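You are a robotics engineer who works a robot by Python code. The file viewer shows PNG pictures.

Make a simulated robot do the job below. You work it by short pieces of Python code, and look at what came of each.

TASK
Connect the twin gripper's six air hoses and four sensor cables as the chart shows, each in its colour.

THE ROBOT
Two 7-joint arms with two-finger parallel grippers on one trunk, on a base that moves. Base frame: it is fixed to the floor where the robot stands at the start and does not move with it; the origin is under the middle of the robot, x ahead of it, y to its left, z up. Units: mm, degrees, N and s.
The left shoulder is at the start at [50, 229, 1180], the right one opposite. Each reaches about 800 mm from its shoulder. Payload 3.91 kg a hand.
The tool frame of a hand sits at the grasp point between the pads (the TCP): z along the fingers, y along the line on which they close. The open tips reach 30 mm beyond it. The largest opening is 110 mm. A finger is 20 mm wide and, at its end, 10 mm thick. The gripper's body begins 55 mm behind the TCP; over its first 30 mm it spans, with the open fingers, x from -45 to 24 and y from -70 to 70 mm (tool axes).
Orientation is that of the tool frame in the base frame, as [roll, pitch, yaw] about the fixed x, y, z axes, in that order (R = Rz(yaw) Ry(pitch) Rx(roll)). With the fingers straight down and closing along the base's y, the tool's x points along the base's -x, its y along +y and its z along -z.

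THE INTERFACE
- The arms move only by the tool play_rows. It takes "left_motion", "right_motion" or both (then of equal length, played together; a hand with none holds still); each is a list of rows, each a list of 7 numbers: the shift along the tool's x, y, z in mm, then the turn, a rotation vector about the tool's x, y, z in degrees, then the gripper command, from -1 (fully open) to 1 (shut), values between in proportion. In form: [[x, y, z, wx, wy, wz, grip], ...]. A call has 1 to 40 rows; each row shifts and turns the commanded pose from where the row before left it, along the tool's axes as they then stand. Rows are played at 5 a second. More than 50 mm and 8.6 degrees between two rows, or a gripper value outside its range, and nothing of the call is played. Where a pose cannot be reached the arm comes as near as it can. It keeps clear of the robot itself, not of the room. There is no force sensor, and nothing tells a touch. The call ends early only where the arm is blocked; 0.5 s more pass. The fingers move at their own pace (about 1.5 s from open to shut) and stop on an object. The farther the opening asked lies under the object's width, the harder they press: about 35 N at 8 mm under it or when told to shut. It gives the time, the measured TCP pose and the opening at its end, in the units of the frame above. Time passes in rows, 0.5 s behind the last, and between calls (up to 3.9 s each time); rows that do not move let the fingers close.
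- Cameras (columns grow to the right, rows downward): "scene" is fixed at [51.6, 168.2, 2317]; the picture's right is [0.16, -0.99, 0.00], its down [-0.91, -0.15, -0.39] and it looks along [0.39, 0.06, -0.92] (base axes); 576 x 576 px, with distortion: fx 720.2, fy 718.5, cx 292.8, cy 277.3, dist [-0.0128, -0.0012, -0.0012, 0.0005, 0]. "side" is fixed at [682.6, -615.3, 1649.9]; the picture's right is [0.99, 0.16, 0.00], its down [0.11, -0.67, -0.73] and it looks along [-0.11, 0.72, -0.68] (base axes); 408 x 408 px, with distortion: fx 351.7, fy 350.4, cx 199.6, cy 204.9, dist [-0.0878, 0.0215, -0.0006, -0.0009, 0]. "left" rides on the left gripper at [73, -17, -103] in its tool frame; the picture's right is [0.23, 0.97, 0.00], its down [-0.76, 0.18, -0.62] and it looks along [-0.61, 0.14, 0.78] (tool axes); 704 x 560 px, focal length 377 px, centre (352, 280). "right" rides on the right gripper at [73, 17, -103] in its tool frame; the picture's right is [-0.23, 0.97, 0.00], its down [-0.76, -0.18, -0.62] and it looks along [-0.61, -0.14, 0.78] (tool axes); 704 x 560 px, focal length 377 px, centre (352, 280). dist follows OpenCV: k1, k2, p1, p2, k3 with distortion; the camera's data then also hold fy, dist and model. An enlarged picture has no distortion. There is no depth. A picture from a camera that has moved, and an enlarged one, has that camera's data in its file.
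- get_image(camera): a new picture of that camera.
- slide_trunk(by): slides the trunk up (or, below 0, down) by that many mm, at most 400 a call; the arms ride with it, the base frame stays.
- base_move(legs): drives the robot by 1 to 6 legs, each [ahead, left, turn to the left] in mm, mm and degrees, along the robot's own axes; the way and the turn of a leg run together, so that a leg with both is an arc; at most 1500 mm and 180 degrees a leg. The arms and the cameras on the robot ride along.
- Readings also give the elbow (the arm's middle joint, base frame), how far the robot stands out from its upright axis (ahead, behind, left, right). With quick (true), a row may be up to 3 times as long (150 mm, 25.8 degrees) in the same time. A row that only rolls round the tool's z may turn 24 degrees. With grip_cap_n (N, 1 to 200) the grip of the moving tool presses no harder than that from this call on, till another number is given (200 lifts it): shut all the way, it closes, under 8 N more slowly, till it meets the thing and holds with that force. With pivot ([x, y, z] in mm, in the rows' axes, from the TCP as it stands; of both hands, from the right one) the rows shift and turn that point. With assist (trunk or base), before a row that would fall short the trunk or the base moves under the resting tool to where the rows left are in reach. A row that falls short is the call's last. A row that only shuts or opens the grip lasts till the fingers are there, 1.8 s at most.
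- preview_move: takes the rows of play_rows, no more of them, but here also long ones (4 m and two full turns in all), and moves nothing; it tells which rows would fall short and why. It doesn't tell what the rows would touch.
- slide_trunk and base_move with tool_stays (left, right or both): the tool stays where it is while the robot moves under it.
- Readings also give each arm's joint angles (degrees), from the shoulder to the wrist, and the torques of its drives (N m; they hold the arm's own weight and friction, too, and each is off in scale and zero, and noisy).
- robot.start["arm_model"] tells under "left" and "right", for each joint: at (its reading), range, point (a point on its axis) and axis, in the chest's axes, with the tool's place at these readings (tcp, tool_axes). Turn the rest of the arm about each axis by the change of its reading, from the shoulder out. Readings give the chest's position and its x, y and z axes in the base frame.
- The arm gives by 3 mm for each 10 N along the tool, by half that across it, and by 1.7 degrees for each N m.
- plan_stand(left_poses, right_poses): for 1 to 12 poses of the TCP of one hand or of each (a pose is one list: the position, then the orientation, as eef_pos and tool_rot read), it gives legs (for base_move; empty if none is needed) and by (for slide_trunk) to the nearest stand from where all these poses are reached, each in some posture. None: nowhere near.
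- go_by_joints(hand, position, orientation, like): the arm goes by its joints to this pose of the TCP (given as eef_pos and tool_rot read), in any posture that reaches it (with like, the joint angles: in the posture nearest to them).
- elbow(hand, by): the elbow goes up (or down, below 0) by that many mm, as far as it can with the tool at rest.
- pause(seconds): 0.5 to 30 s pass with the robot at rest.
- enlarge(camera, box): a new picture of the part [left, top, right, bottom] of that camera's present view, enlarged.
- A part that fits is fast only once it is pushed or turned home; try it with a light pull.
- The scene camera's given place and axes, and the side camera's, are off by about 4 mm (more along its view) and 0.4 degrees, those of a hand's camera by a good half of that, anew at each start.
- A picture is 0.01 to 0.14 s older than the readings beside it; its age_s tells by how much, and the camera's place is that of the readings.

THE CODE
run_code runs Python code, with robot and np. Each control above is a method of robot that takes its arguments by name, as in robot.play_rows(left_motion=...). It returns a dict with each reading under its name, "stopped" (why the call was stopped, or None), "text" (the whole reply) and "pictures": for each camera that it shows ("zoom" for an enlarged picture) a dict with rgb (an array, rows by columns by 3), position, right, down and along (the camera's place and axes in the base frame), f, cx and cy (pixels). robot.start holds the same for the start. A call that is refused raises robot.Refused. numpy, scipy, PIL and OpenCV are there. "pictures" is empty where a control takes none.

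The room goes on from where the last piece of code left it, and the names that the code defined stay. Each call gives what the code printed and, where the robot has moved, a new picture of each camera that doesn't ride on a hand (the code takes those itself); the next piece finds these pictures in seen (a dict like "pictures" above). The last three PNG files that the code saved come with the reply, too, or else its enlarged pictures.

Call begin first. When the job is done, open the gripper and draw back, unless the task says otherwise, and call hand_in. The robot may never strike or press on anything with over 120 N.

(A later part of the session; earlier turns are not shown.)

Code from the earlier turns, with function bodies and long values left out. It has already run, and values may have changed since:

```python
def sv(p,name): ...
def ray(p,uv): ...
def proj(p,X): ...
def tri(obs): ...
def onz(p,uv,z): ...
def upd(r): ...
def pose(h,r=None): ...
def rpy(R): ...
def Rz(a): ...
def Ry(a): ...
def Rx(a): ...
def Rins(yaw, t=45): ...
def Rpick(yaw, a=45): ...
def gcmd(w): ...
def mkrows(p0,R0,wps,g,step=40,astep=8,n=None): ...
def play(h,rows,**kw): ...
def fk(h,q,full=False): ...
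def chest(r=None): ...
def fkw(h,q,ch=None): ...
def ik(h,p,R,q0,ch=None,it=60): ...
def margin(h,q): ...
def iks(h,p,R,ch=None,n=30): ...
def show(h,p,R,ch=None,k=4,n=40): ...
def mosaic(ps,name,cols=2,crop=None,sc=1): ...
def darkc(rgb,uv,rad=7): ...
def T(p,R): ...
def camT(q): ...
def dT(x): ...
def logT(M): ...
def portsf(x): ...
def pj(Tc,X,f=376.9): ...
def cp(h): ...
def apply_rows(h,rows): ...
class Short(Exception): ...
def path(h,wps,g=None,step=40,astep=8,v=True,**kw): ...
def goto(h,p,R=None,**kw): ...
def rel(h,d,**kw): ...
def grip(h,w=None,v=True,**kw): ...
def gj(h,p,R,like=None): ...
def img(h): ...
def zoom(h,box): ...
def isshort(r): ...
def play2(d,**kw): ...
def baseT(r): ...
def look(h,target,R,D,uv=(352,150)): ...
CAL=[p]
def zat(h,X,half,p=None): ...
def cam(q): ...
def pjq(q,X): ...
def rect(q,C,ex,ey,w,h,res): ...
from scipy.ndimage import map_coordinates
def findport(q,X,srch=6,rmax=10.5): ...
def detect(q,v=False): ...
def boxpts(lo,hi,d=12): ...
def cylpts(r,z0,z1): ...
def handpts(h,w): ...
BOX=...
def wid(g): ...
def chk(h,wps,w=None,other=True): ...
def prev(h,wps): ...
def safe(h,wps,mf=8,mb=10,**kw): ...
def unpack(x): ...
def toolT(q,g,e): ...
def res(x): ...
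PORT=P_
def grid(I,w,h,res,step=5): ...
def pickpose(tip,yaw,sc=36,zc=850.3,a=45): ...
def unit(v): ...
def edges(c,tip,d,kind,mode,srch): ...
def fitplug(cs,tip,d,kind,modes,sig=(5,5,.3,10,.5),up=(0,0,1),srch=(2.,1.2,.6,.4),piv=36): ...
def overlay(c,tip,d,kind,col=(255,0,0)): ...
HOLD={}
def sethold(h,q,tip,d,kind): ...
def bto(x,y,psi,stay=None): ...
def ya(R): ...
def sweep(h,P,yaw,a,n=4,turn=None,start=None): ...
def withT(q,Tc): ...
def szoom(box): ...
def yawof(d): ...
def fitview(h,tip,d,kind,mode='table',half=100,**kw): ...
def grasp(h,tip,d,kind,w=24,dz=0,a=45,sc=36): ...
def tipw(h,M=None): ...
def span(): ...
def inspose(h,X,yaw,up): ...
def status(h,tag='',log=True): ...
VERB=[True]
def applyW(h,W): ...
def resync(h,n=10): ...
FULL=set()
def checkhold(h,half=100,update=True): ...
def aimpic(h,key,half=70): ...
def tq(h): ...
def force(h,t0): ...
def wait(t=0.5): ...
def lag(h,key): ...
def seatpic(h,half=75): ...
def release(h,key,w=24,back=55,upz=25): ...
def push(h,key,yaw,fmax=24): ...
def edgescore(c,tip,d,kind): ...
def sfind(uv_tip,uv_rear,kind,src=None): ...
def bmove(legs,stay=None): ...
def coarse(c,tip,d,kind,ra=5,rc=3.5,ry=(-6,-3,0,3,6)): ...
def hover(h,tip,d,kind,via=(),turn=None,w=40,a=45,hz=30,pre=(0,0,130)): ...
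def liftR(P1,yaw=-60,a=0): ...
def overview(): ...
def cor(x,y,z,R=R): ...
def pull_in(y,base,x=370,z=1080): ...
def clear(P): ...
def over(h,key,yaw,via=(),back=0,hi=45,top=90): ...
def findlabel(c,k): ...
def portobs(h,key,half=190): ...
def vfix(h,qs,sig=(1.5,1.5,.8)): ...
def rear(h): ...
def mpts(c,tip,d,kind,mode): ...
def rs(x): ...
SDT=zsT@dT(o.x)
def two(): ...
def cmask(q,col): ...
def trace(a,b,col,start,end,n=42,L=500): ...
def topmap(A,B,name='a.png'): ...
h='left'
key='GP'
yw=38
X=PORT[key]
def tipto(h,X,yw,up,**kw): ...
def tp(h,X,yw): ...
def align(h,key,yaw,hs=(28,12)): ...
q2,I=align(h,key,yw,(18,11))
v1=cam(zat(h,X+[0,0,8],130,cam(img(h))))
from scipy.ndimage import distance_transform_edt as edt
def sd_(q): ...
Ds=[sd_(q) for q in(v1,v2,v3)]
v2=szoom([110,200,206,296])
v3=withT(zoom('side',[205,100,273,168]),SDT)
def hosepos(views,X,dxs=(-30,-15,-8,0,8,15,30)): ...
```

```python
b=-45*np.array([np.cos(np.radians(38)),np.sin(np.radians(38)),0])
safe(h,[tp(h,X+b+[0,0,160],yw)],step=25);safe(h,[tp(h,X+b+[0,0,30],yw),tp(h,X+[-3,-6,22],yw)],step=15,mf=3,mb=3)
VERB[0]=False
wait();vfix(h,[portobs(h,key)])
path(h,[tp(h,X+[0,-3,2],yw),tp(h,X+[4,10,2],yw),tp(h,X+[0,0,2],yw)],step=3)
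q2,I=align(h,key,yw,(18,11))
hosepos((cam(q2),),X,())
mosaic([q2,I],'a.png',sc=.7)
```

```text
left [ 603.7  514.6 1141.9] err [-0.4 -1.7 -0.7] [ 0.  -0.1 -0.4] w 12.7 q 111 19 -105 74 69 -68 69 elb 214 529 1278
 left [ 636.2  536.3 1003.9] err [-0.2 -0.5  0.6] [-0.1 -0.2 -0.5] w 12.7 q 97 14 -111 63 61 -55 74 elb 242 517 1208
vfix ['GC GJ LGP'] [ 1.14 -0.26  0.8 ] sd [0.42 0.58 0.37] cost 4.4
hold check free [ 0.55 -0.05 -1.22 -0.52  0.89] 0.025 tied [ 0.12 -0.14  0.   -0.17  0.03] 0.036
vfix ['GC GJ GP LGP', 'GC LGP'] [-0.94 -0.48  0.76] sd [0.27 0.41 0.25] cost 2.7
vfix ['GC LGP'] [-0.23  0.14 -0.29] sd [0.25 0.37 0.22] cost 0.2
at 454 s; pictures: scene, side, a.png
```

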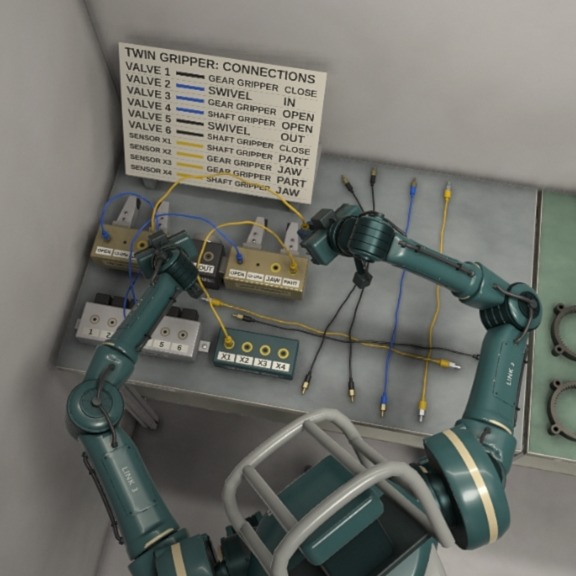

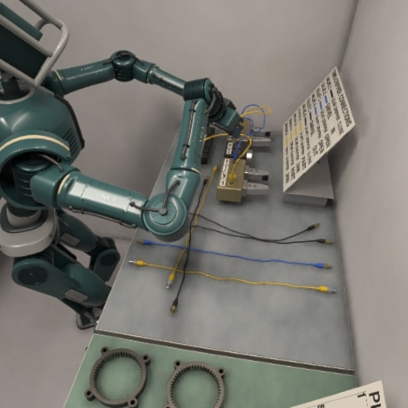

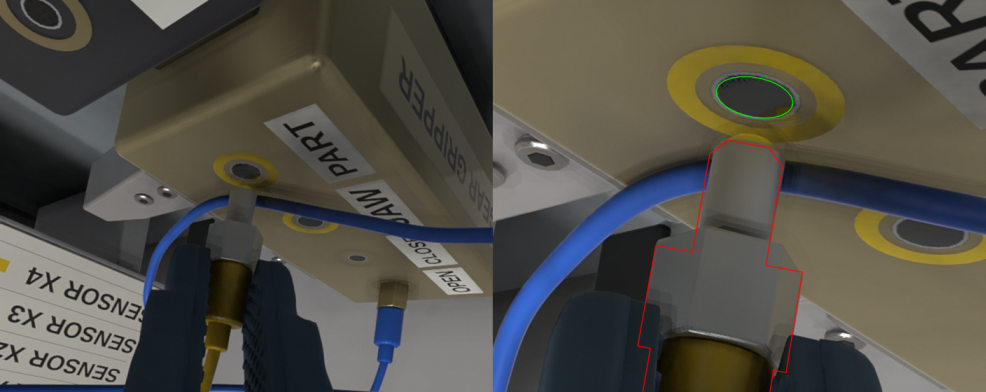

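```python
ok,ims=push(h,key,yw)
ims=ims[1:]
if ok:
    release(h,key,w=24,back=60,upz=30);ims.append(zat(h,PORT[key]+[0,0,20],110,cam(img(h)))['rgb'])
mosaic(ims,'a.png',cols=3,sc=.55)
```

```text
-3 d2.5 F1,0,1 | -8 d6.9 F-0,-1,4 | -13 d8.6 F-2,-1,8 | -17 d9.8 F-2,-1,12 | -20 d10.2 F-4,-1,15 | -23 d14.6 F-4,-1,13 | -26 d14.7 F-4,-1,17
  pull -14 depth 14.4 F [ 2.1  0.7 -0.5]
  pull -8 depth 14.1 F [  2.2   0.1 -11.1]
 left [591.9 505.3 997.9] err [-1.   0.3  0.7] [-0.2  0.2  0.1] w 23.5 q 99 19 -112 81 55 -61 86 elb 220 540 1217
at 465 s; pictures: scene, side, a.png
```

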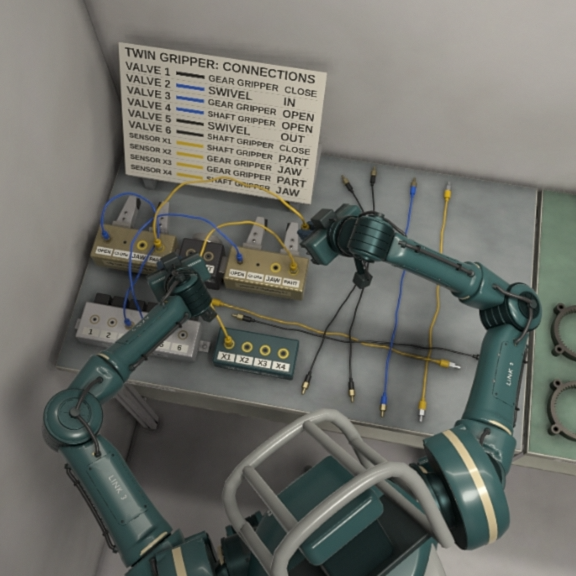

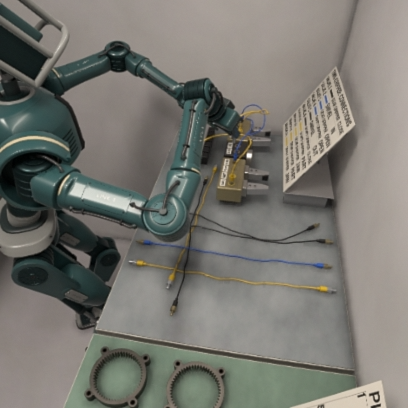

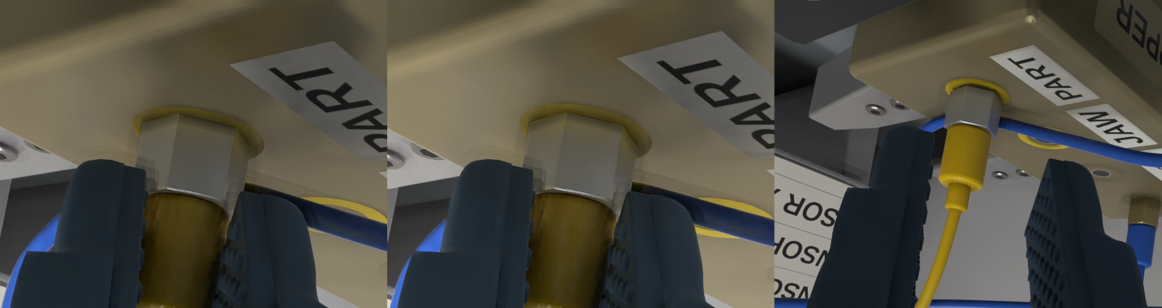

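```python
safe('left',[([545,470,1090],Rins(38,45)),([440,480,1150],Rins(30,30)),([300,520,1140],Rins(30,10))],step=25)
over('right','X3',30,via=[(np.array([560,260,1130.]),Rins(40,45))],back=0,hi=40,top=110)
q2,I=align('right','X3',30)
mosaic([q2,I],'a.png',sc=.5)
```

```text
left [ 300.  520. 1140.] err [0.1 1.6 0.1] [-0.3 -0.1  0. ] w 23.5 q 123 61 -100 117 104 -94 55 elb -2 616 1269
 right [ 462.4  286.3 1050.2] err [-1.4 -0.4 -0.5] [-0.  -0.3 -0.4] w 12.7 q 82 20 -81 125 41 -107 94 elb 536 -4 1136
 right [462.4 286.3 980.2] err [-1. -2. -1.] [-0.  -0.3 -0.3] w 12.7 q 78 21 -93 124 33 -100 100 elb 536 -11 1118
resync right 4 [-1.12 -1.04 -0.65 -0.08 -0.22 -0.48]
seat clearance ((7.8, 'sens'), (59.4, 'sens'), 193)
hold check free [-0.1  -0.    1.12  0.1  -0.63] 0.02 tied [ 0.31  0.13  0.    0.03 -0.01] 0.027
vfix ['X2 LX2 X4', 'X2 LX2 LX3 X4 LX4'] [0.07 0.16 0.04] sd [0.15 0.07 0.12] cost 6.5
vfix ['X2 LX2 LX3 X4 LX4'] [ 0.06  0.28 -0.12] sd [0.15 0.07 0.11] cost 3.9
at 477 s; pictures: scene, side, a.png
```

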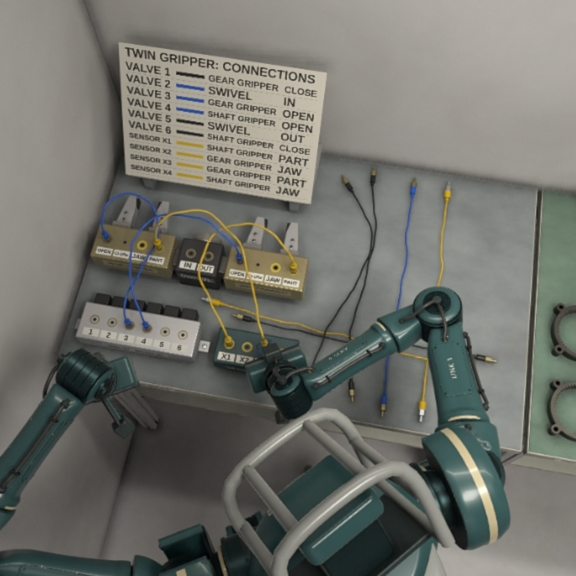

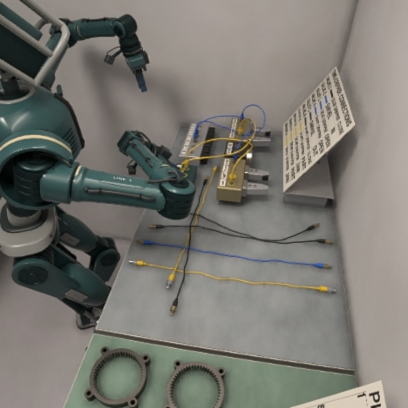

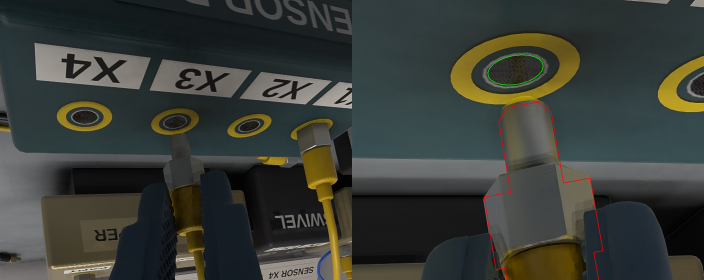

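```python
ok,ims=push('right','X3',30)
ims=ims[2:]
if ok:
    release('right','X3',w=24,back=45,upz=30);ims.append(zat('right',PORT['X3']+[0,0,20],110,cam(img('right')))['rgb'])
    safe('right',[([440,220,1060],Rins(35,40)),([550,-30,1120],Rins(50,30))])
mosaic(ims,'a.png',cols=3,sc=.4);overview();sv(szoom([280,160,540,420]),'c.png')
```

```text
-3 d3.4 F2,0,2 | -8 d8.1 F0,-0,4 | -13 d8.9 F2,-0,9 | -17 d12.5 F1,-2,11 | -20 d13.5 F1,-2,13 | -23 d13.6 F0,-3,19
  pull -14 depth 13.3 F [2.2 0.6 2.3]
  pull -8 depth 12.5 F [  0.2   1.4 -11.7]
 right [423.4 263.7 956.2] err [-0.9 -0.   0.1] [ 0.   0.  -0.1] w 23.9 q 73 19 -96 129 27 -105 104 elb 529 -5 1093
NOT MOVED right ((38.8, 'plug X3'), (116.3, 'sens'), 196) right hand would fall short: row 3, 4, 5, 6, 7 (row 3: joint 4 at its end (1 is at the shoulder); short by 7.0 mm and 0.0 degrees; another posture of the arm reaches the last pose; with assist the robot looks for a place from which the rows are in reach)
Traceback (most recent call last):
  File "code81", line 6, in <module>
    safe('right',[([440,220,1060],Rins(35,40)),([550,-30,1120],Rins(50,30))])
    ~~~~^^^^^^^^^^^^^^^^^^^^^^^^^^^^^^^^^^^^^^^^^^^^^^^^^^^^^^^^^^^^^^^^^^^^^
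  File "code20", line 46, in safe
    print('NOT MOVED',h,c,t[:400]);raise Short('check')
                                   ^^^^^^^^^^^^^^^^^^^^
Short: check
at 487 s; pictures: scene, side, 905_zoom.png, 909_zoom.png, 914_zoom.png
```

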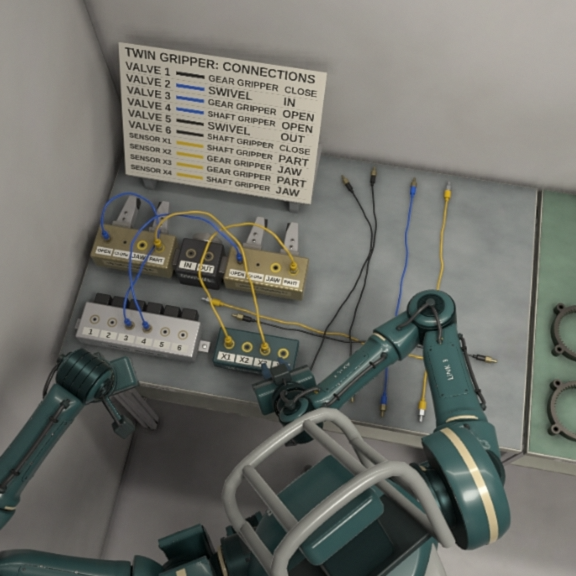

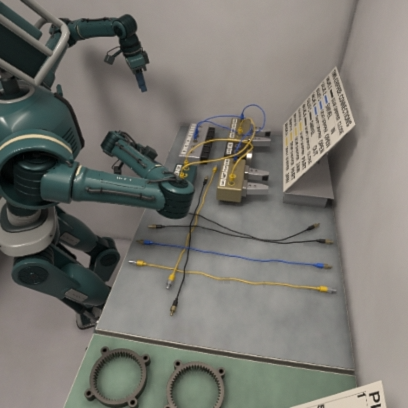

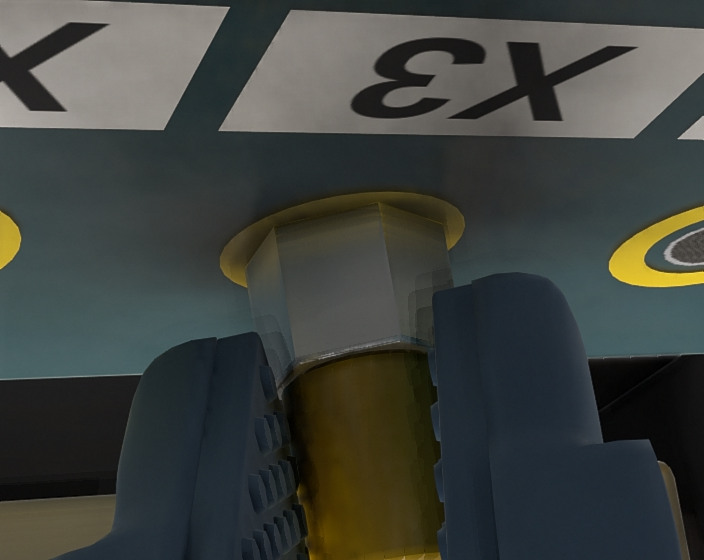

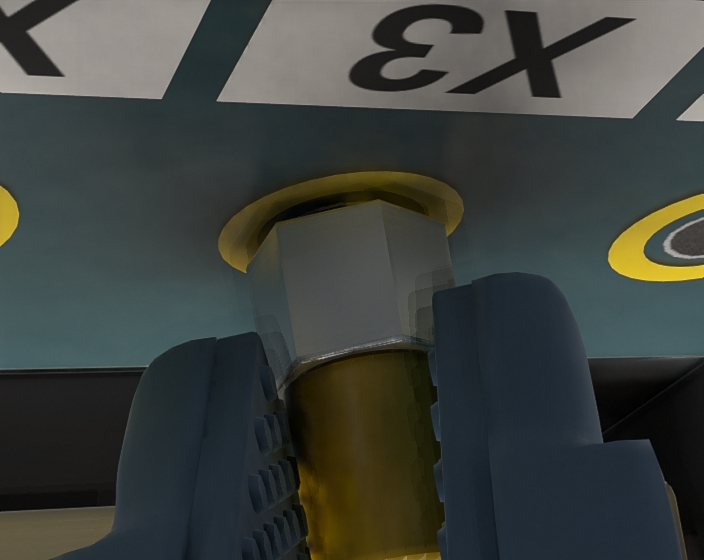

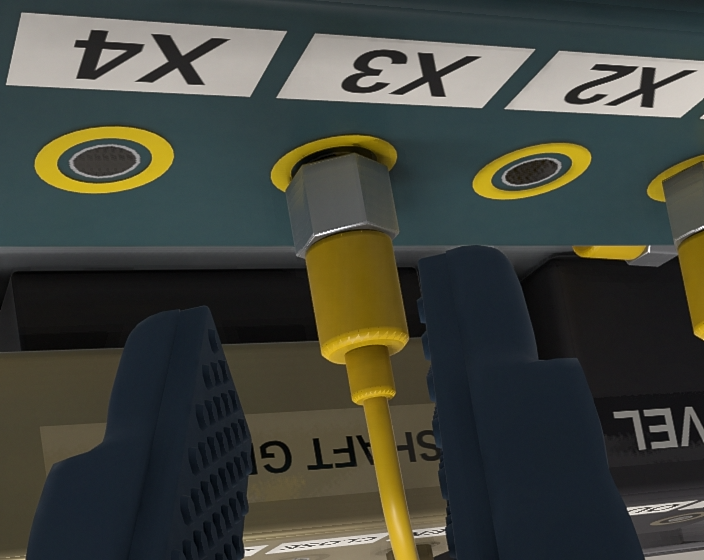

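```python
def sidepush(h,key,yaw,ups,t0):
    log=[]
    for up in ups:
        goto(h,*inspose(h,PORT[key],yaw,up),step=2)
        F=force(h,t0);e=pose(h)[0]-cp(h)[0];dep=-up-e[2];log.append('%g d%.1f F%.0f'%(up,dep,F[2]))
        if F[2]>16.5 and up<-16: break
    print(' | '.join(log));return dep
def push(h,key,yaw,fmax=24):
    VERB[0]=False
    goto(h,*inspose(h,PORT[key],yaw,3),step=3);wait();t0=tq(h);log=[];ims=[]
    for up in(-3,-8,-13,-17,-20,-23,-26,-29,-32,-35):
        goto(h,*inspose(h,PORT[key],yaw,up),step=2)
        F=force(h,t0);e=pose(h)[0]-cp(h)[0];dep=-up-e[2];log.append((up,round(dep,1),*np.round(F,0)))
        if dep<3 and F[2]>7 or (F[2]>fmax): break
        if dep>12.8 and F[2]>17: break
    print(' | '.join('%g d%g F%g,%g,%g'%l for l in log));ims.append(seatpic(h));upl=up
    if dep<12.5:
        goto(h,*inspose(h,PORT[key],yaw,-max(dep,0)),step=3);VERB[0]=True;print('NOT HOME');return False,ims
    d2=sidepush(h,key,yaw,(-15,-11.5),t0);ims.append(seatpic(h))
    d3=sidepush(h,key,yaw,(upl+2,),t0)
    goto(h,*inspose(h,PORT[key],yaw,-15.5),step=3);VERB[0]=True
    return d2>dep-1.5,ims
h='right';key='X3';yw=30
HOLD[h]=dict(tip=np.array([20.,.12,50.31]),d=unit([1,0,1]),kind='sen');FULL.discard(key);VERB[0]=False
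P,R=inspose(h,PORT[key],yw,-12.3);z=unit([*R[:2,2],0])
path(h,[(P-z*22+[0,0,4],R),(P,R)],step=8);wait();t0_=tq(h);i0=seatpic(h)
grip(h)
sidepush(h,key,yw,(-16,-20,-23,-26),t0_)
goto(h,*inspose(h,PORT[key],yw,-15.5),step=3)
release(h,key,w=24,back=45,upz=30);i1=zat(h,PORT[key]+[0,0,15],110,cam(img(h)))['rgb']
mosaic([i0,i1],'a.png',sc=.6);VERB[0]=True
safe('right',[([470,230,1060],Rins(40,25)),([560,100,1110],Rins(50,20)),([570,-30,1120],Rins(50,25))])
```

```text
right width 13.0
-16 d13.6 F7 | -20 d14.6 F11 | -23 d14.7 F16 | -26 d14.9 F24
 right [ 570.  -30. 1120.] err [0.6 0.6 0.5] [-0.1  0.1  0.1] w 23.6 q 81 93 -56 128 99 -85 17 elb 397 -345 1188
at 499 s; pictures: scene, side, a.png
```

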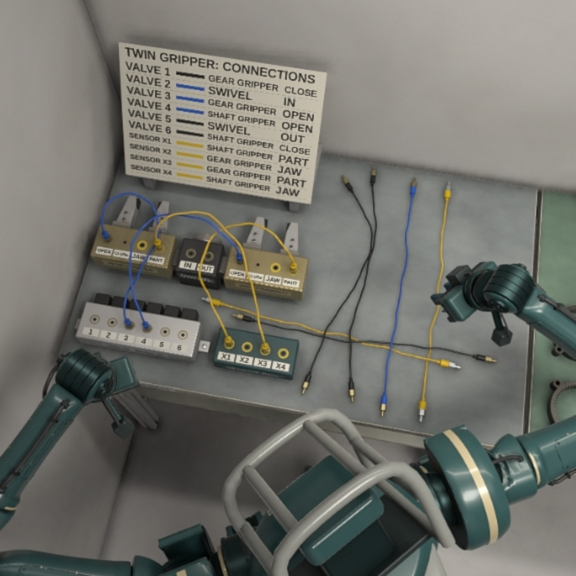

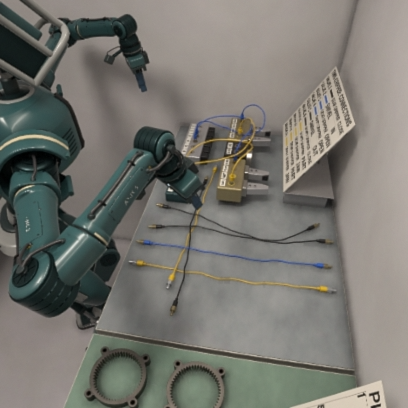

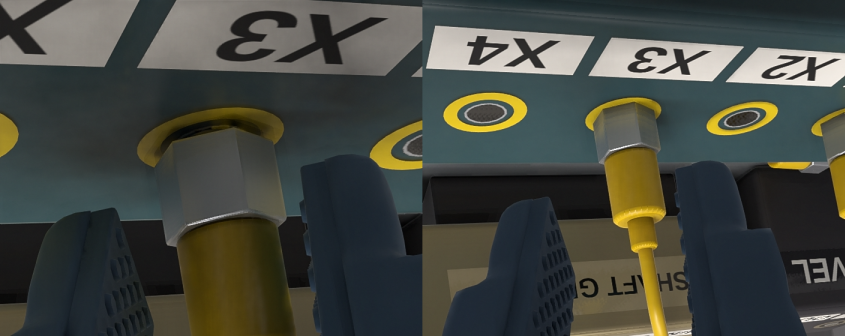

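```python
overview();mosaic([szoom([285,160,535,410]),szoom([325,200,421,296])],'c.png')
tK1,dK1,I1=sfind((302.5,394.5),(310,373.5),'air');tK2,dK2,I2=sfind((352,402),(351,380),'air');tB3,dB3,I3=sfind((383.5,417),(385,395),'air')
mosaic([I1,I2,I3],'a.png',cols=3)
```

```text
plug [408.8 207.9 856.2] 170.4 score 31 res 0.09
plug [409.3 101.  856.2] -164.6 score 32 res 0.14
plug [388.3  40.6 856.2] 180.0 score 34 res 0.06
at 499 s; pictures: b.png, c.png, a.png
```

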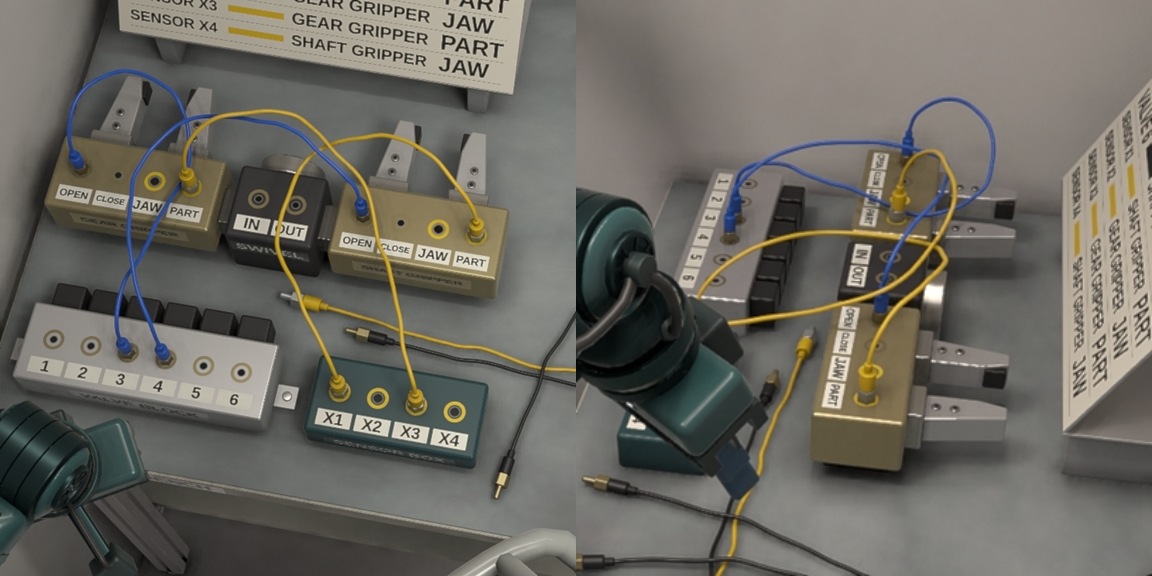

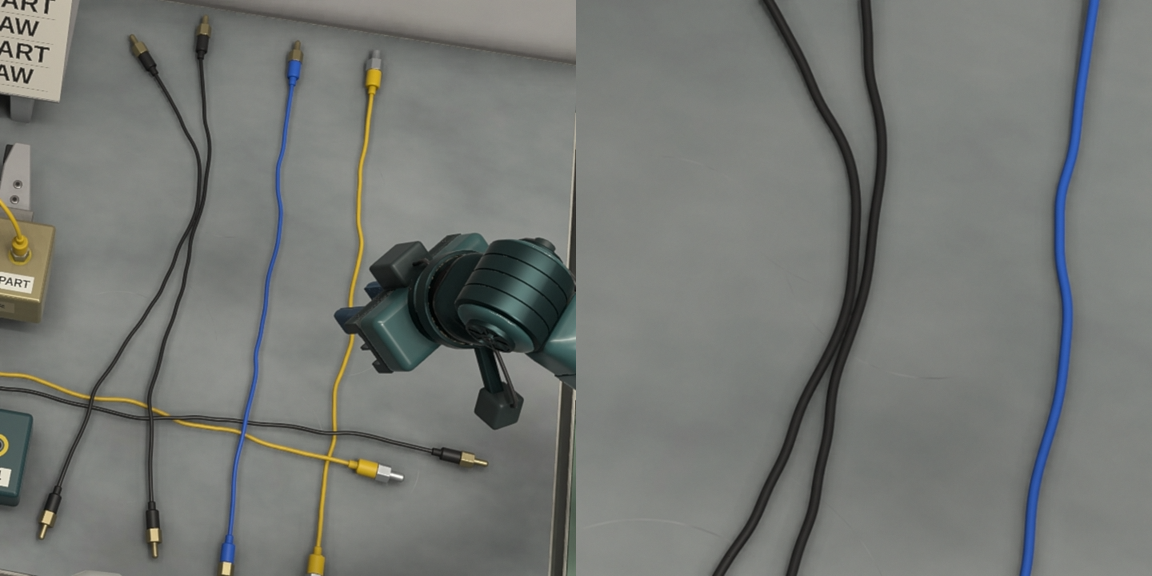

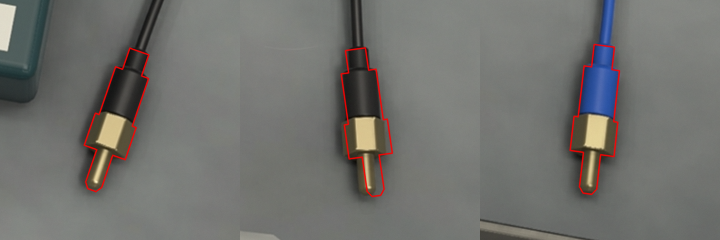

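```python
def grasp(h,tip,d,kind,w=24,dz=0,a=45,sc=36):
    VERB[0]=False
    P,R=pickpose(tip,yawof(d),sc,850.3+dz,a)
    safe(h,[(P+[0,0,16],R)],g=gcmd(w),mf=0,mb=3,step=15)
    f,q=fitview(h,tip,d,kind,sig=(5,5,.05,10,.1),srch=(2,1.2,.6,.4))
    if np.linalg.norm(f[0]-tip)>3 or f[3]>.14: VERB[0]=True;sv({'rgb':overlay(cam(q),*f[:2],kind)},'a.png');raise Short('fit')
    P,R=pickpose(f[0],yawof(f[1]),sc,850.3+dz,a)
    path(h,[(P+[0,0,12],R),(P,R)],step=6);wait()
    f,q0=fitview(h,f[0],f[1],kind,sig=(5,5,.05,10,.1))
    print(' free z',fitplug([cam(q0)],f[0],f[1],kind,['table'],sig=(5,5,5,10,.1))[2][2].round(2))
    grip(h)
    n=R[:,1];g0=f[0]-36*f[1];dd=unit([*(f[1]-n*(f[1]@n))[:2],0]);g0=g0-n*((g0-cp(h)[0])@n)
    f2,q=fitview(h,g0+36*dd,dd,kind,'hand',sig=(.5,.2,.05,.3,.1),srch=(1,.6,.4))
    sethold(h,q,f2[0],f2[1],kind);VERB[0]=True
    return overlay(cam(q),*f2[:2],kind)
bto(50,100,0)
t,d,I=hover('left',tK1,dK1,'air',w=40,via=[(np.array([400,280,1110.]),Rins(0,0))],pre=(0,-15,130))
I2=grasp('left',t,d,'air',w=22)
mosaic([I,I2],'a.png',sc=.45)
pull_in(200,(80,100,30))
sv(szoom([280,160,436,316]),'b.png')
```

```text
base [47.8, 102.8, -0.3] z 1178.4 out [438.0, 295.0, 556.0, 602.0] []
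 left [ 452.7  356.7 1140. ] err [ 0.9 -0.6 -0.7] [-0.1  0.4  0.1] w 23.5 q 124 61 -101 116 105 -94 55 elb 239 592 1269
 right [ 410.5 -254.6 1120. ] err [0.4 1.3 1. ] [-0.1  0.1 -0. ] w 23.6 q 81 93 -56 128 99 -85 17 elb 104 -441 1192
 left [ 458.2  184.5 1008.6] err [-0.4  1.5  0.2] [-0.2  0.4 -0.3] w 39.6 q 96 15 -107 71 133 -110 46 elb 405 390 1202
 left [458.2 199.5 948.6] err [-0.2 -0.3 -0.6] [-0.2  0.3 -0.2] w 39.6 q 90 16 -110 70 128 -106 42 elb 404 394 1170
NOT MOVED left ((-1.8, 'sens'), (38.7, 'plug X3'), 363) every row is in reach
Traceback (most recent call last):
  File "code84", line 18, in <module>
    t,d,I=hover('left',tK1,dK1,'air',w=40,via=[(np.array([400,280,1110.]),Rins(0,0))],pre=(0,-15,130))
          ~~~~~^^^^^^^^^^^^^^^^^^^^^^^^^^^^^^^^^^^^^^^^^^^^^^^^^^^^^^^^^^^^^^^^^^^^^^^^^^^^^^^^^^^^^^^
  File "code46", line 14, in hover
    safe(h,[(P+[0,0,70],R)]);safe(h,[(P+[0,0,hz],R)],mf=3,mb=5);resync(h);goto(h,P+[0,0,hz],R,v=False);wait()
                             ~~~~^^^^^^^^^^^^^^^^^^^^^^^^^^^^^^
  File "code20", line 46, in safe
    print('NOT MOVED',h,c,t[:400]);raise Short('check')
                                   ^^^^^^^^^^^^^^^^^^^^
Short: check
at 504 s; pictures: scene, side
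```

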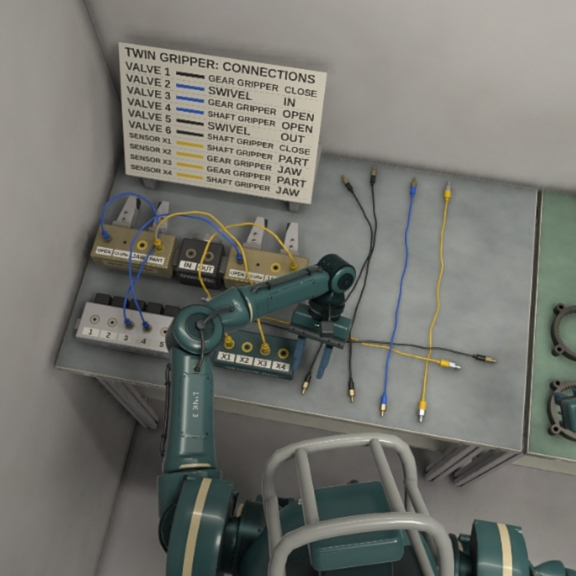

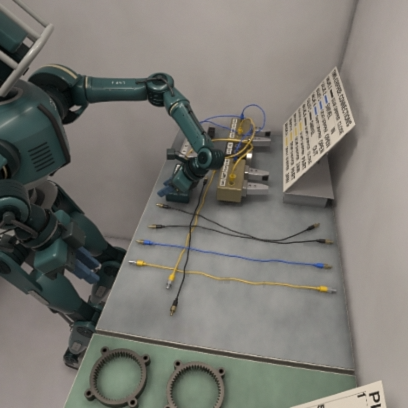

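```python
grip('left',56);resync('left');wait()
q=zat('left',tK1-dK1*24+[0,12,0],110,cam(img('left')));c=cam(q);t,d=coarse(c,tK1,dK1,'air')
f=fitplug([c],t,d,'air',['table'],sig=(5,5,.05,10,.1),srch=(1.2,.6,.4));print(f)
grip('left',21)
qq=cam(CAL[6]);I=grid(rect(cam(CAL[7]),[480,250,890],[0,-1,0],[-1,0,0],80,90,.2),80,90,.2)
mosaic([overlay(c,*f[:2],'air'),I],'a.png',sc=.8)
```

```text
left width 55.3
resync left 3 [-0.51 -0.12 -0.23 -0.14  0.35 -0.12]
(array([408.34, 207.04, 856.15]), array([-0.99,  0.17, -0.  ]), array([ 0.31, -0.44, -0.02, -0.06, -0.05]), 0.058103606723489326, 58)
left width 20.7
at 506 s; pictures: scene, side, a.png
```

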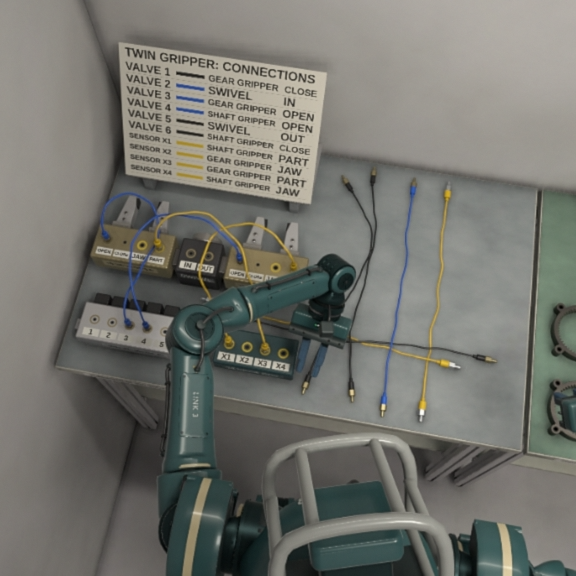

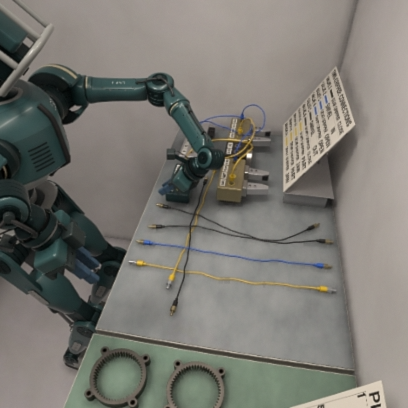

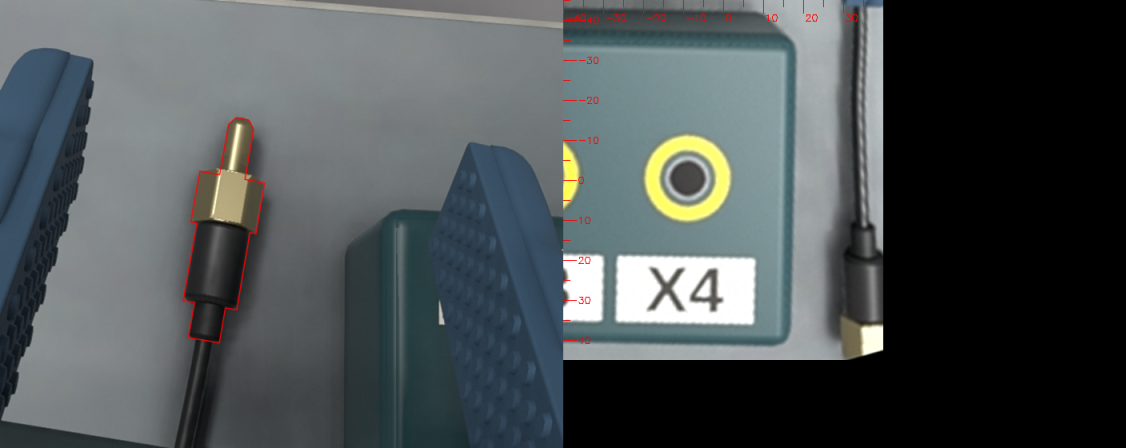

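```python
BOX['sens']=([438,232,800],[518,400,890.5])
t=f[0].copy();t[2]=856.2;d=unit([*f[1][:2],0]);P,R=pickpose(t,yawof(d));print(chk('left',[(P,R)],21))
I2=grasp('left',t,d,'air',w=21)
mosaic([I2],'a.png',cols=1,sc=.45)
def pull_in(y,base,x=370,z=1080):
    P,R=cp('left')
    safe('left',[(P+[0,0,40],R),([410,y-20,1020],Rpick(180,30)),([x,y,z],Rins(0,0))],mf=0,mb=3,step=25)
    bto(*base,'left')
    safe('left',[([x-10,y+15,1010],Rins(0,-20))],step=25)
pull_in(190,(80,100,30))
sv(szoom([280,160,436,316]),'b.png')
```

```text
((0.8, 'table'), (10.4, 'sens'), 363)
fit [408.7 206.8 856.1] yaw 169.6 x [-0.41  0.57 -0.02 -0.68 -0.05] res 0.079 58
fit [408.3 206.7 856.1] yaw 169.7 x [ 0.41  0.14 -0.02  0.1  -0.09] res 0.056 58
 free z -0.73
left width 10.8
fit [408.4 206.7 856.1] yaw 169.8 x [-0.14  0.07 -0.01  0.21 -0.06] res 0.043 26
hold left [19.75 -0.2  51.54] [ 0.71 -0.    0.71]
 left [ 370.  190. 1080.] err [ 0.2 -0.9  0.4] [ 0.2 -0.1  0.3] w 10.8 q 120 34 -102 125 114 -81 87 elb 336 484 1310
base [76.1, 99.9, 30.2] z 1180.3 out [395.0, 295.0, 295.0, 602.0] []
 left [ 370.  190. 1080.] err [-0.1  1.2  0.1] [0.1 0.  0.4] w 10.8 q 116 3 -95 107 114 -80 70 elb 247 461 1310
 right [ 568.3  -23.7 1120. ] err [-0.   1.5  0.5] [-0.1  0.1  0.1] w 23.6 q 85 93 -60 128 98 -85 17 elb 399 -340 1192
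 left [ 360.  205. 1010.] err [-0.4  1.  -0.4] [-0.2  0.2  0.5] w 10.8 q 103 1 -101 97 120 -87 62 elb 276 463 1243
at 518 s; pictures: scene, side, a.png, b.png
```

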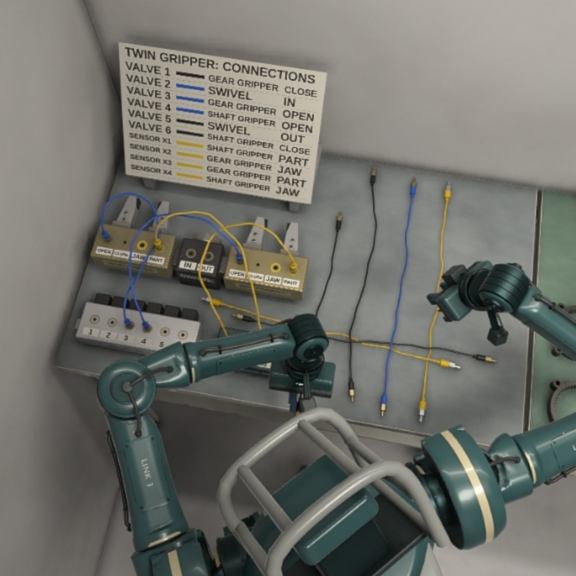

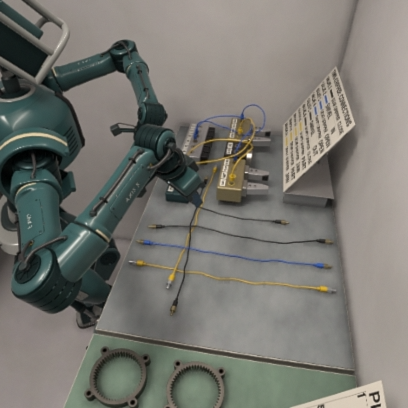

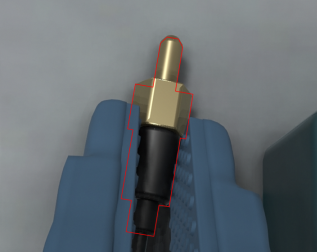

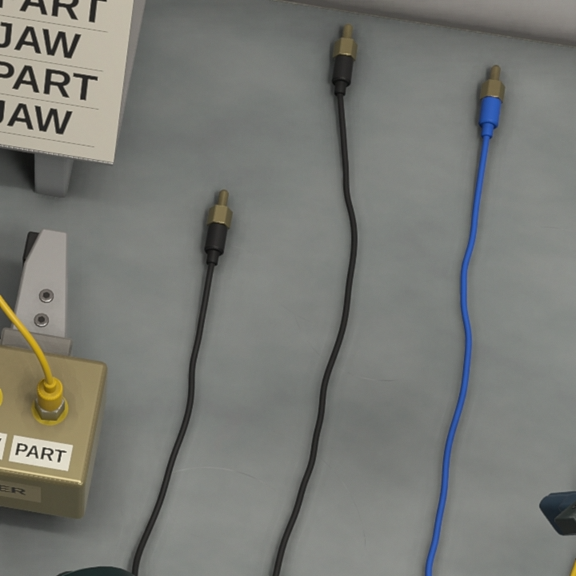

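```python
q=szoom([280,160,436,316]);print([onz(q,u,918).round(0) for u in((66,232),(68,335),(72,345))],onz(q,(105,365),930).round(0),onz(q,(113,162),935).round(0),onz(q,(70,165),900).round(0))
tf,df,I0=sfind((340.7,211.5),(337.3,232),'air')
P,R=pickpose(tf,yawof(df));f_,b_=handpts('right',24);print(clear(f_@R.T+P),clear(b_@R.T+P))
sv({'rgb':I0},'a.png')
```

```text
[array([769., 275., 918.]), array([703., 264., 918.]), array([697., 260., 918.])] [682. 239. 930.] [811. 254. 935.] [824. 282. 900.]
plug [845.7 187.1 856.2] -1.1 score 33 res 0.11
(0.8, 'table') (-9.2, 'gfing')
at 518 s; pictures: a.png
```

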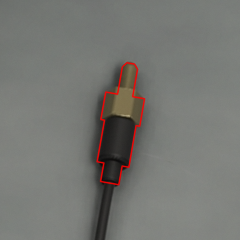

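```python
BOX['gfing']=([680,259,800],[705,680,920]);BOX['gfing2']=([705,265,800],[775,680,920])
t,d,I=hover('right',tf,df,'air',pre=(-20,-70,130))
I2=grasp('right',t,d,'air',w=22)
mosaic([I,I2],'a.png',sc=.45)
def liftR(P1,yaw=-60,a=0):
    P,R=cp('right');P0=P+[-6,-4,45]
    safe('right',[(P0,R)]+sweep('right',P1,yaw,a,start=(P0,R)),mf=0,mb=3,step=25);print('span',span())
liftR([700,100,1130])
safe('left',[([360,250,1130],Rins(0,0)),([400,400,1180],Rins(15,30))],step=25);print(span())
safe('right',sweep('right',[590,300,1200],-130,-40),step=25);print(span())
```

```text
right [ 775.6  118.1 1008.6] err [ 0.2  2.5 -0.1] [-0.3  0.2  0.3] w 39.5 q 87 50 -94 92 43 -75 -97 elb 536 -161 1176
 right [795.6 188.1 948.6] err [-0.4  1.8 -0.8] [-0.3  0.1 -0. ] w 39.5 q 81 35 -94 74 40 -70 -96 elb 544 -78 1142
 right [795.6 188.1 908.6] err [ 0.6  0.9 -0.7] [-0.1  0.2  0.2] w 39.5 q 78 33 -95 71 37 -66 -93 elb 541 -72 1120
resync right 4 [-0.19  1.51 -0.55 -0.17  0.11  0.1 ]
hover fit [847.1 189.3 856.2] 2.0 moved [1.4 2.2 0. ] res 0.11 free z -3.03
fit [847.1 186.9 856.1] yaw -0.7 x [-0.04 -0.71 -0.03 -2.79 -0.06] res 0.065 58
fit [848.  187.7 856.1] yaw -0.4 x [ 0.88  0.68 -0.01  0.36 -0.03] res 0.044 58
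 free z -0.27
right width 10.4
fit [847.  187.  856.2] yaw -0.7 x [-1.    0.11  0.    0.05  0.03] res 0.02 26
hold right [19.53 -0.14 51.21] [ 0.71 -0.    0.71]
 right [ 700.  100. 1130.] err [-0.3 -0.8  1.9] [ 0.   0.1 -0.2] w 10.3 q 102 45 -84 73 94 -107 -61 elb 535 -135 1231
span 356
 left [ 400.  400. 1180.] err [-1.   2.3  1.3] [0.  0.  0.4] w 10.8 q 124 40 -95 118 94 -80 65 elb 98 586 1318
401
 right [ 590.  300. 1200.] err [ 0.2 -0.1 -0.3] [-0.  -0.1 -0.1] w 10.3 q 106 34 -80 100 77 -79 48 elb 540 -82 1254
205
at 538 s; pictures: scene, side, a.png
```

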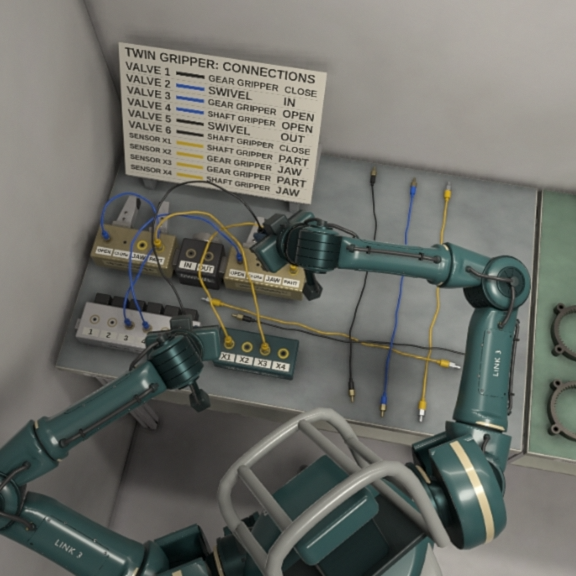

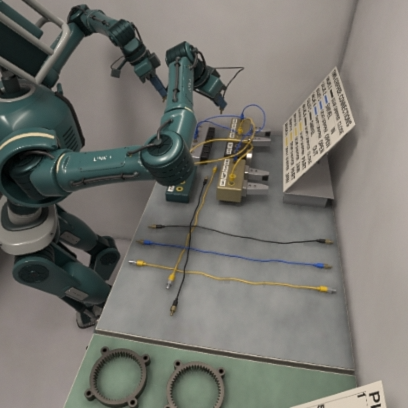

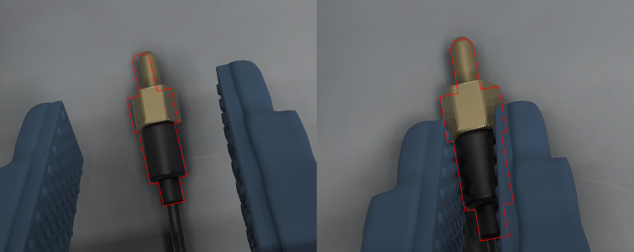

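```python
safe('left',[([440,600,1150],Rins(15,40))],step=25);print(span())
safe('right',[([580,400,1170],Rins(50,42))],step=25);print(span())
over('left','V1',15)
q2,I=align('left','V1',15)
mosaic([q2,I],'a.png',sc=.5)
```

```text
left [ 440.  600. 1150.] err [-3.4  2.3 -0.8] [0.1 0.1 0.4] w 10.8 q 114 58 -100 102 84 -63 34 elb 28 622 1255
326
 right [ 580.  400. 1170.] err [ 0.9 -0.1  1.2] [-0.2  0.1 -0.1] w 10.3 q 103 18 -84 85 70 -74 51 elb 527 9 1251
232
 left [ 466.4  655.2 1035.8] err [-3.   1.9  1. ] [-0.2  0.1  0.5] w 10.8 q 99 58 -104 95 72 -42 32 elb 33 632 1207
 left [466.4 655.2 990.8] err [-5.1  1.1  0.4] [-0.2  0.2  0.5] w 10.8 q 93 57 -105 94 66 -38 36 elb 42 634 1188
resync left 6 [-3.74  1.94  0.05 -0.03  0.09  0.43]
seat clearance ((8.5, 'valve'), (23.8, 'wall'), 221)
span 323
hold check free [-0.56  0.22  2.13 -0.29 -1.16] 0.051 tied [ 0.18 -0.05  0.   -0.08 -0.01] 0.074
vfix ['V1 LV1 V2', 'V1 V2'] [ 0.7  -1.17 -0.17] sd [0.28 0.08 0.18] cost 1.7
vfix ['V1 V2 LV2'] [0.58 0.54 0.46] sd [0.31 0.08 0.19] cost 1.6
at 549 s; pictures: scene, side, a.png
```

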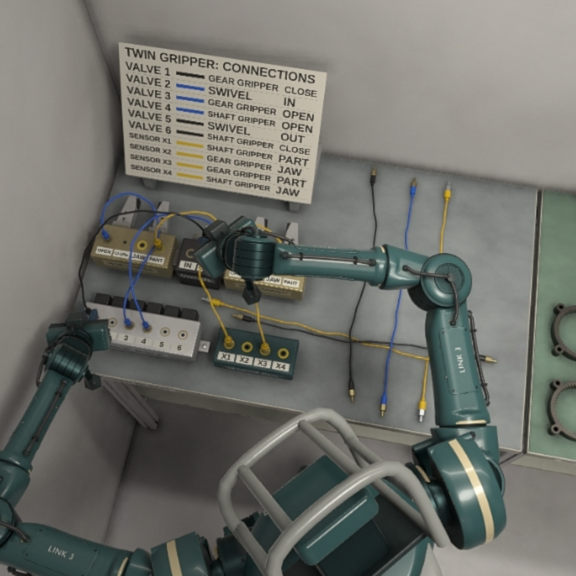

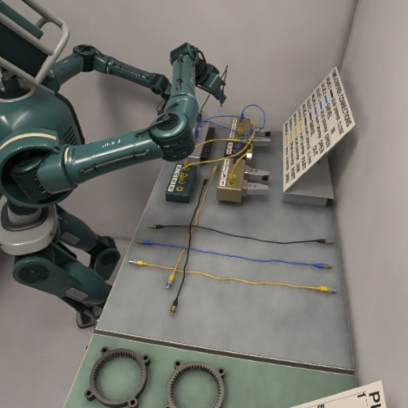

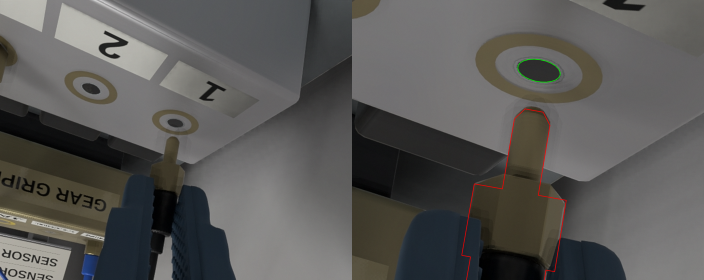

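```python
ok,ims=push('left','V1',15)
ims=ims[1:]
if ok:
    release('left','V1',w=22);ims.append(zat('left',PORT['V1']+[0,0,20],110,cam(img('left')))['rgb'])
    safe('left',[([370,620,1040],Rins(20,35)),([290,520,1130],Rins(35,10))])
    bto(90,150,44,'right')
mosaic(ims,'a.png',cols=3,sc=.45)
P,R=inspose('right',PORT['GC'],35,-14);show('right',P,R,k=3)
```

```text
-3 d2.2 F-1,-0,2 | -8 d4.2 F-3,-1,6 | -13 d8.3 F-3,-1,7 | -17 d9.7 F-3,-1,11 | -20 d10.6 F-3,0,13 | -23 d14.8 F-4,-1,13 | -26 d15 F-7,-1,18
-15 d14.7 F1 | -11.5 d14.5 F-1
-24 d15.0 F15
 left [413.3 640.8 955.5] err [-1.8 -0.1 -0.1] [ 0.   0.1 -0.2] w 21.6 q 86 66 -102 104 54 -36 42 elb -5 635 1170
 left [ 290.  520. 1130.] err [-1.6  0.9  0.1] [ 0.3 -0.1 -0.3] w 21.6 q 114 63 -90 120 101 -98 62 elb 1 629 1242
base [93.2, 152.6, 43.7] z 1177.5 out [555.0, 295.0, 557.0, 499.0] []
 left [ 196.4  608.5 1130. ] err [-1.7  0.3 -0.4] [ 0.2 -0.1 -0.2] w 21.6 q 114 63 -90 120 101 -98 62 elb -111 641 1246
 right [ 580.  400. 1170.] err [ 0.5 -1.5  0.3] [-0.2  0.1 -0.1] w 10.3 q 105 46 -83 111 70 -82 60 elb 590 24 1241
right [639. 619. 966.] 20
   m 24 q [ 81.   1. -87.  44.  42. -61.  65.] elb [ 495.  244. 1129.]
   m 24 q [ 80.   1. -86.  44.  41. -61.  64.] elb [ 495.  244. 1127.]
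   m 24 q [ 79.   1. -83.  44.  38. -62.  63.] elb [ 494.  244. 1121.]
at 567 s; pictures: scene, side, a.png
```

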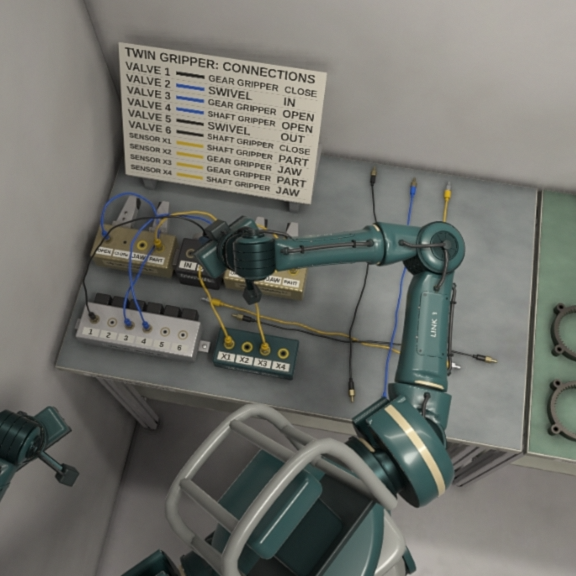

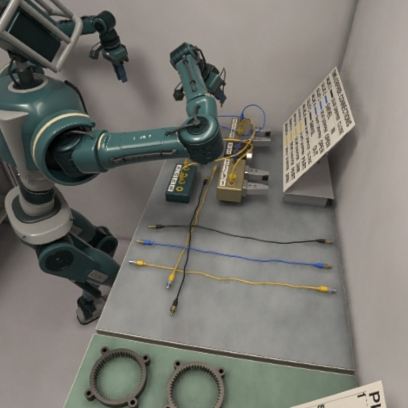

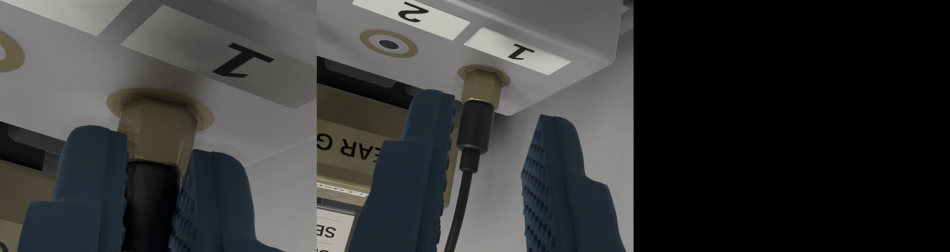

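```python
def push(h,key,yaw,fmax=24):
    VERB[0]=False
    goto(h,*inspose(h,PORT[key],yaw,3),step=3);wait();t0=tq(h);log=[];ims=[]
    for up in(-3,-8,-13,-17,-20,-23,-26,-29,-32,-35):
        goto(h,*inspose(h,PORT[key],yaw,up),step=2)
        F=force(h,t0);e=pose(h)[0]-cp(h)[0];dep=-up-e[2];log.append((up,round(dep,1),*np.round(F,0)))
        if dep<3 and F[2]>7 or (F[2]>fmax): break
        if dep>12.8 and F[2]>17: break
    print(' | '.join('%g d%g F%g,%g,%g'%l for l in log));ims.append(seatpic(h));upl=up
    if dep<12.5:
        goto(h,*inspose(h,PORT[key],yaw,-max(dep,0)),step=3);VERB[0]=True;print('NOT HOME');return False,ims
    for up in(-15,-12.5,-11,-9.5,-8):
        goto(h,*inspose(h,PORT[key],yaw,up),step=3);F=force(h,t0);d2=-up-(pose(h)[0]-cp(h)[0])[2]
        if F[2]<-3.5: break
    print('pull',up,'d',round(d2,1),'F',round(F[2],1));ims.append(seatpic(h))
    d3=sidepush(h,key,yaw,(upl+2,),t0)
    goto(h,*inspose(h,PORT[key],yaw,-15.5),step=3);VERB[0]=True
    return d2>dep-1.5,ims
h='right';key='GC';yw=35;X=PORT[key]
safe(h,[tp(h,X+[-25,-40,190],yw),tp(h,X+[-15,-3,120],yw)],step=25)
safe(h,[tp(h,X+[-15,-3,70],yw)],step=15);safe(h,[tp(h,X+[-12,-3,30],yw)],step=10,mf=3,mb=3);resync(h)
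p=img(h);sv(p,'a.png');print(chk(h,[inspose(h,X,yw,-14)],22))
```

```text
right [ 624.1  615.7 1100.5] err [ 2.  -0.8  0.3] [-0.3  0.  -0.1] w 10.3 q 96 3 -91 50 56 -70 62 elb 503 236 1215
 right [ 624.1  615.7 1050.5] err [ 2.7 -0.8 -0.9] [-0.3  0.1 -0. ] w 10.3 q 91 3 -92 51 52 -67 66 elb 508 237 1187
 right [ 627.1  615.7 1010.5] err [ 1.2 -3.6  0.3] [-0.3  0.1 -0. ] w 10.3 q 89 3 -95 51 51 -63 68 elb 506 239 1168
resync right 4 [ 1.54 -1.77 -0.2  -0.23  0.06 -0.09]
((8.2, 'grip'), (26.1, 'plug V3'), 204)
at 573 s; pictures: scene, side, a.png
```

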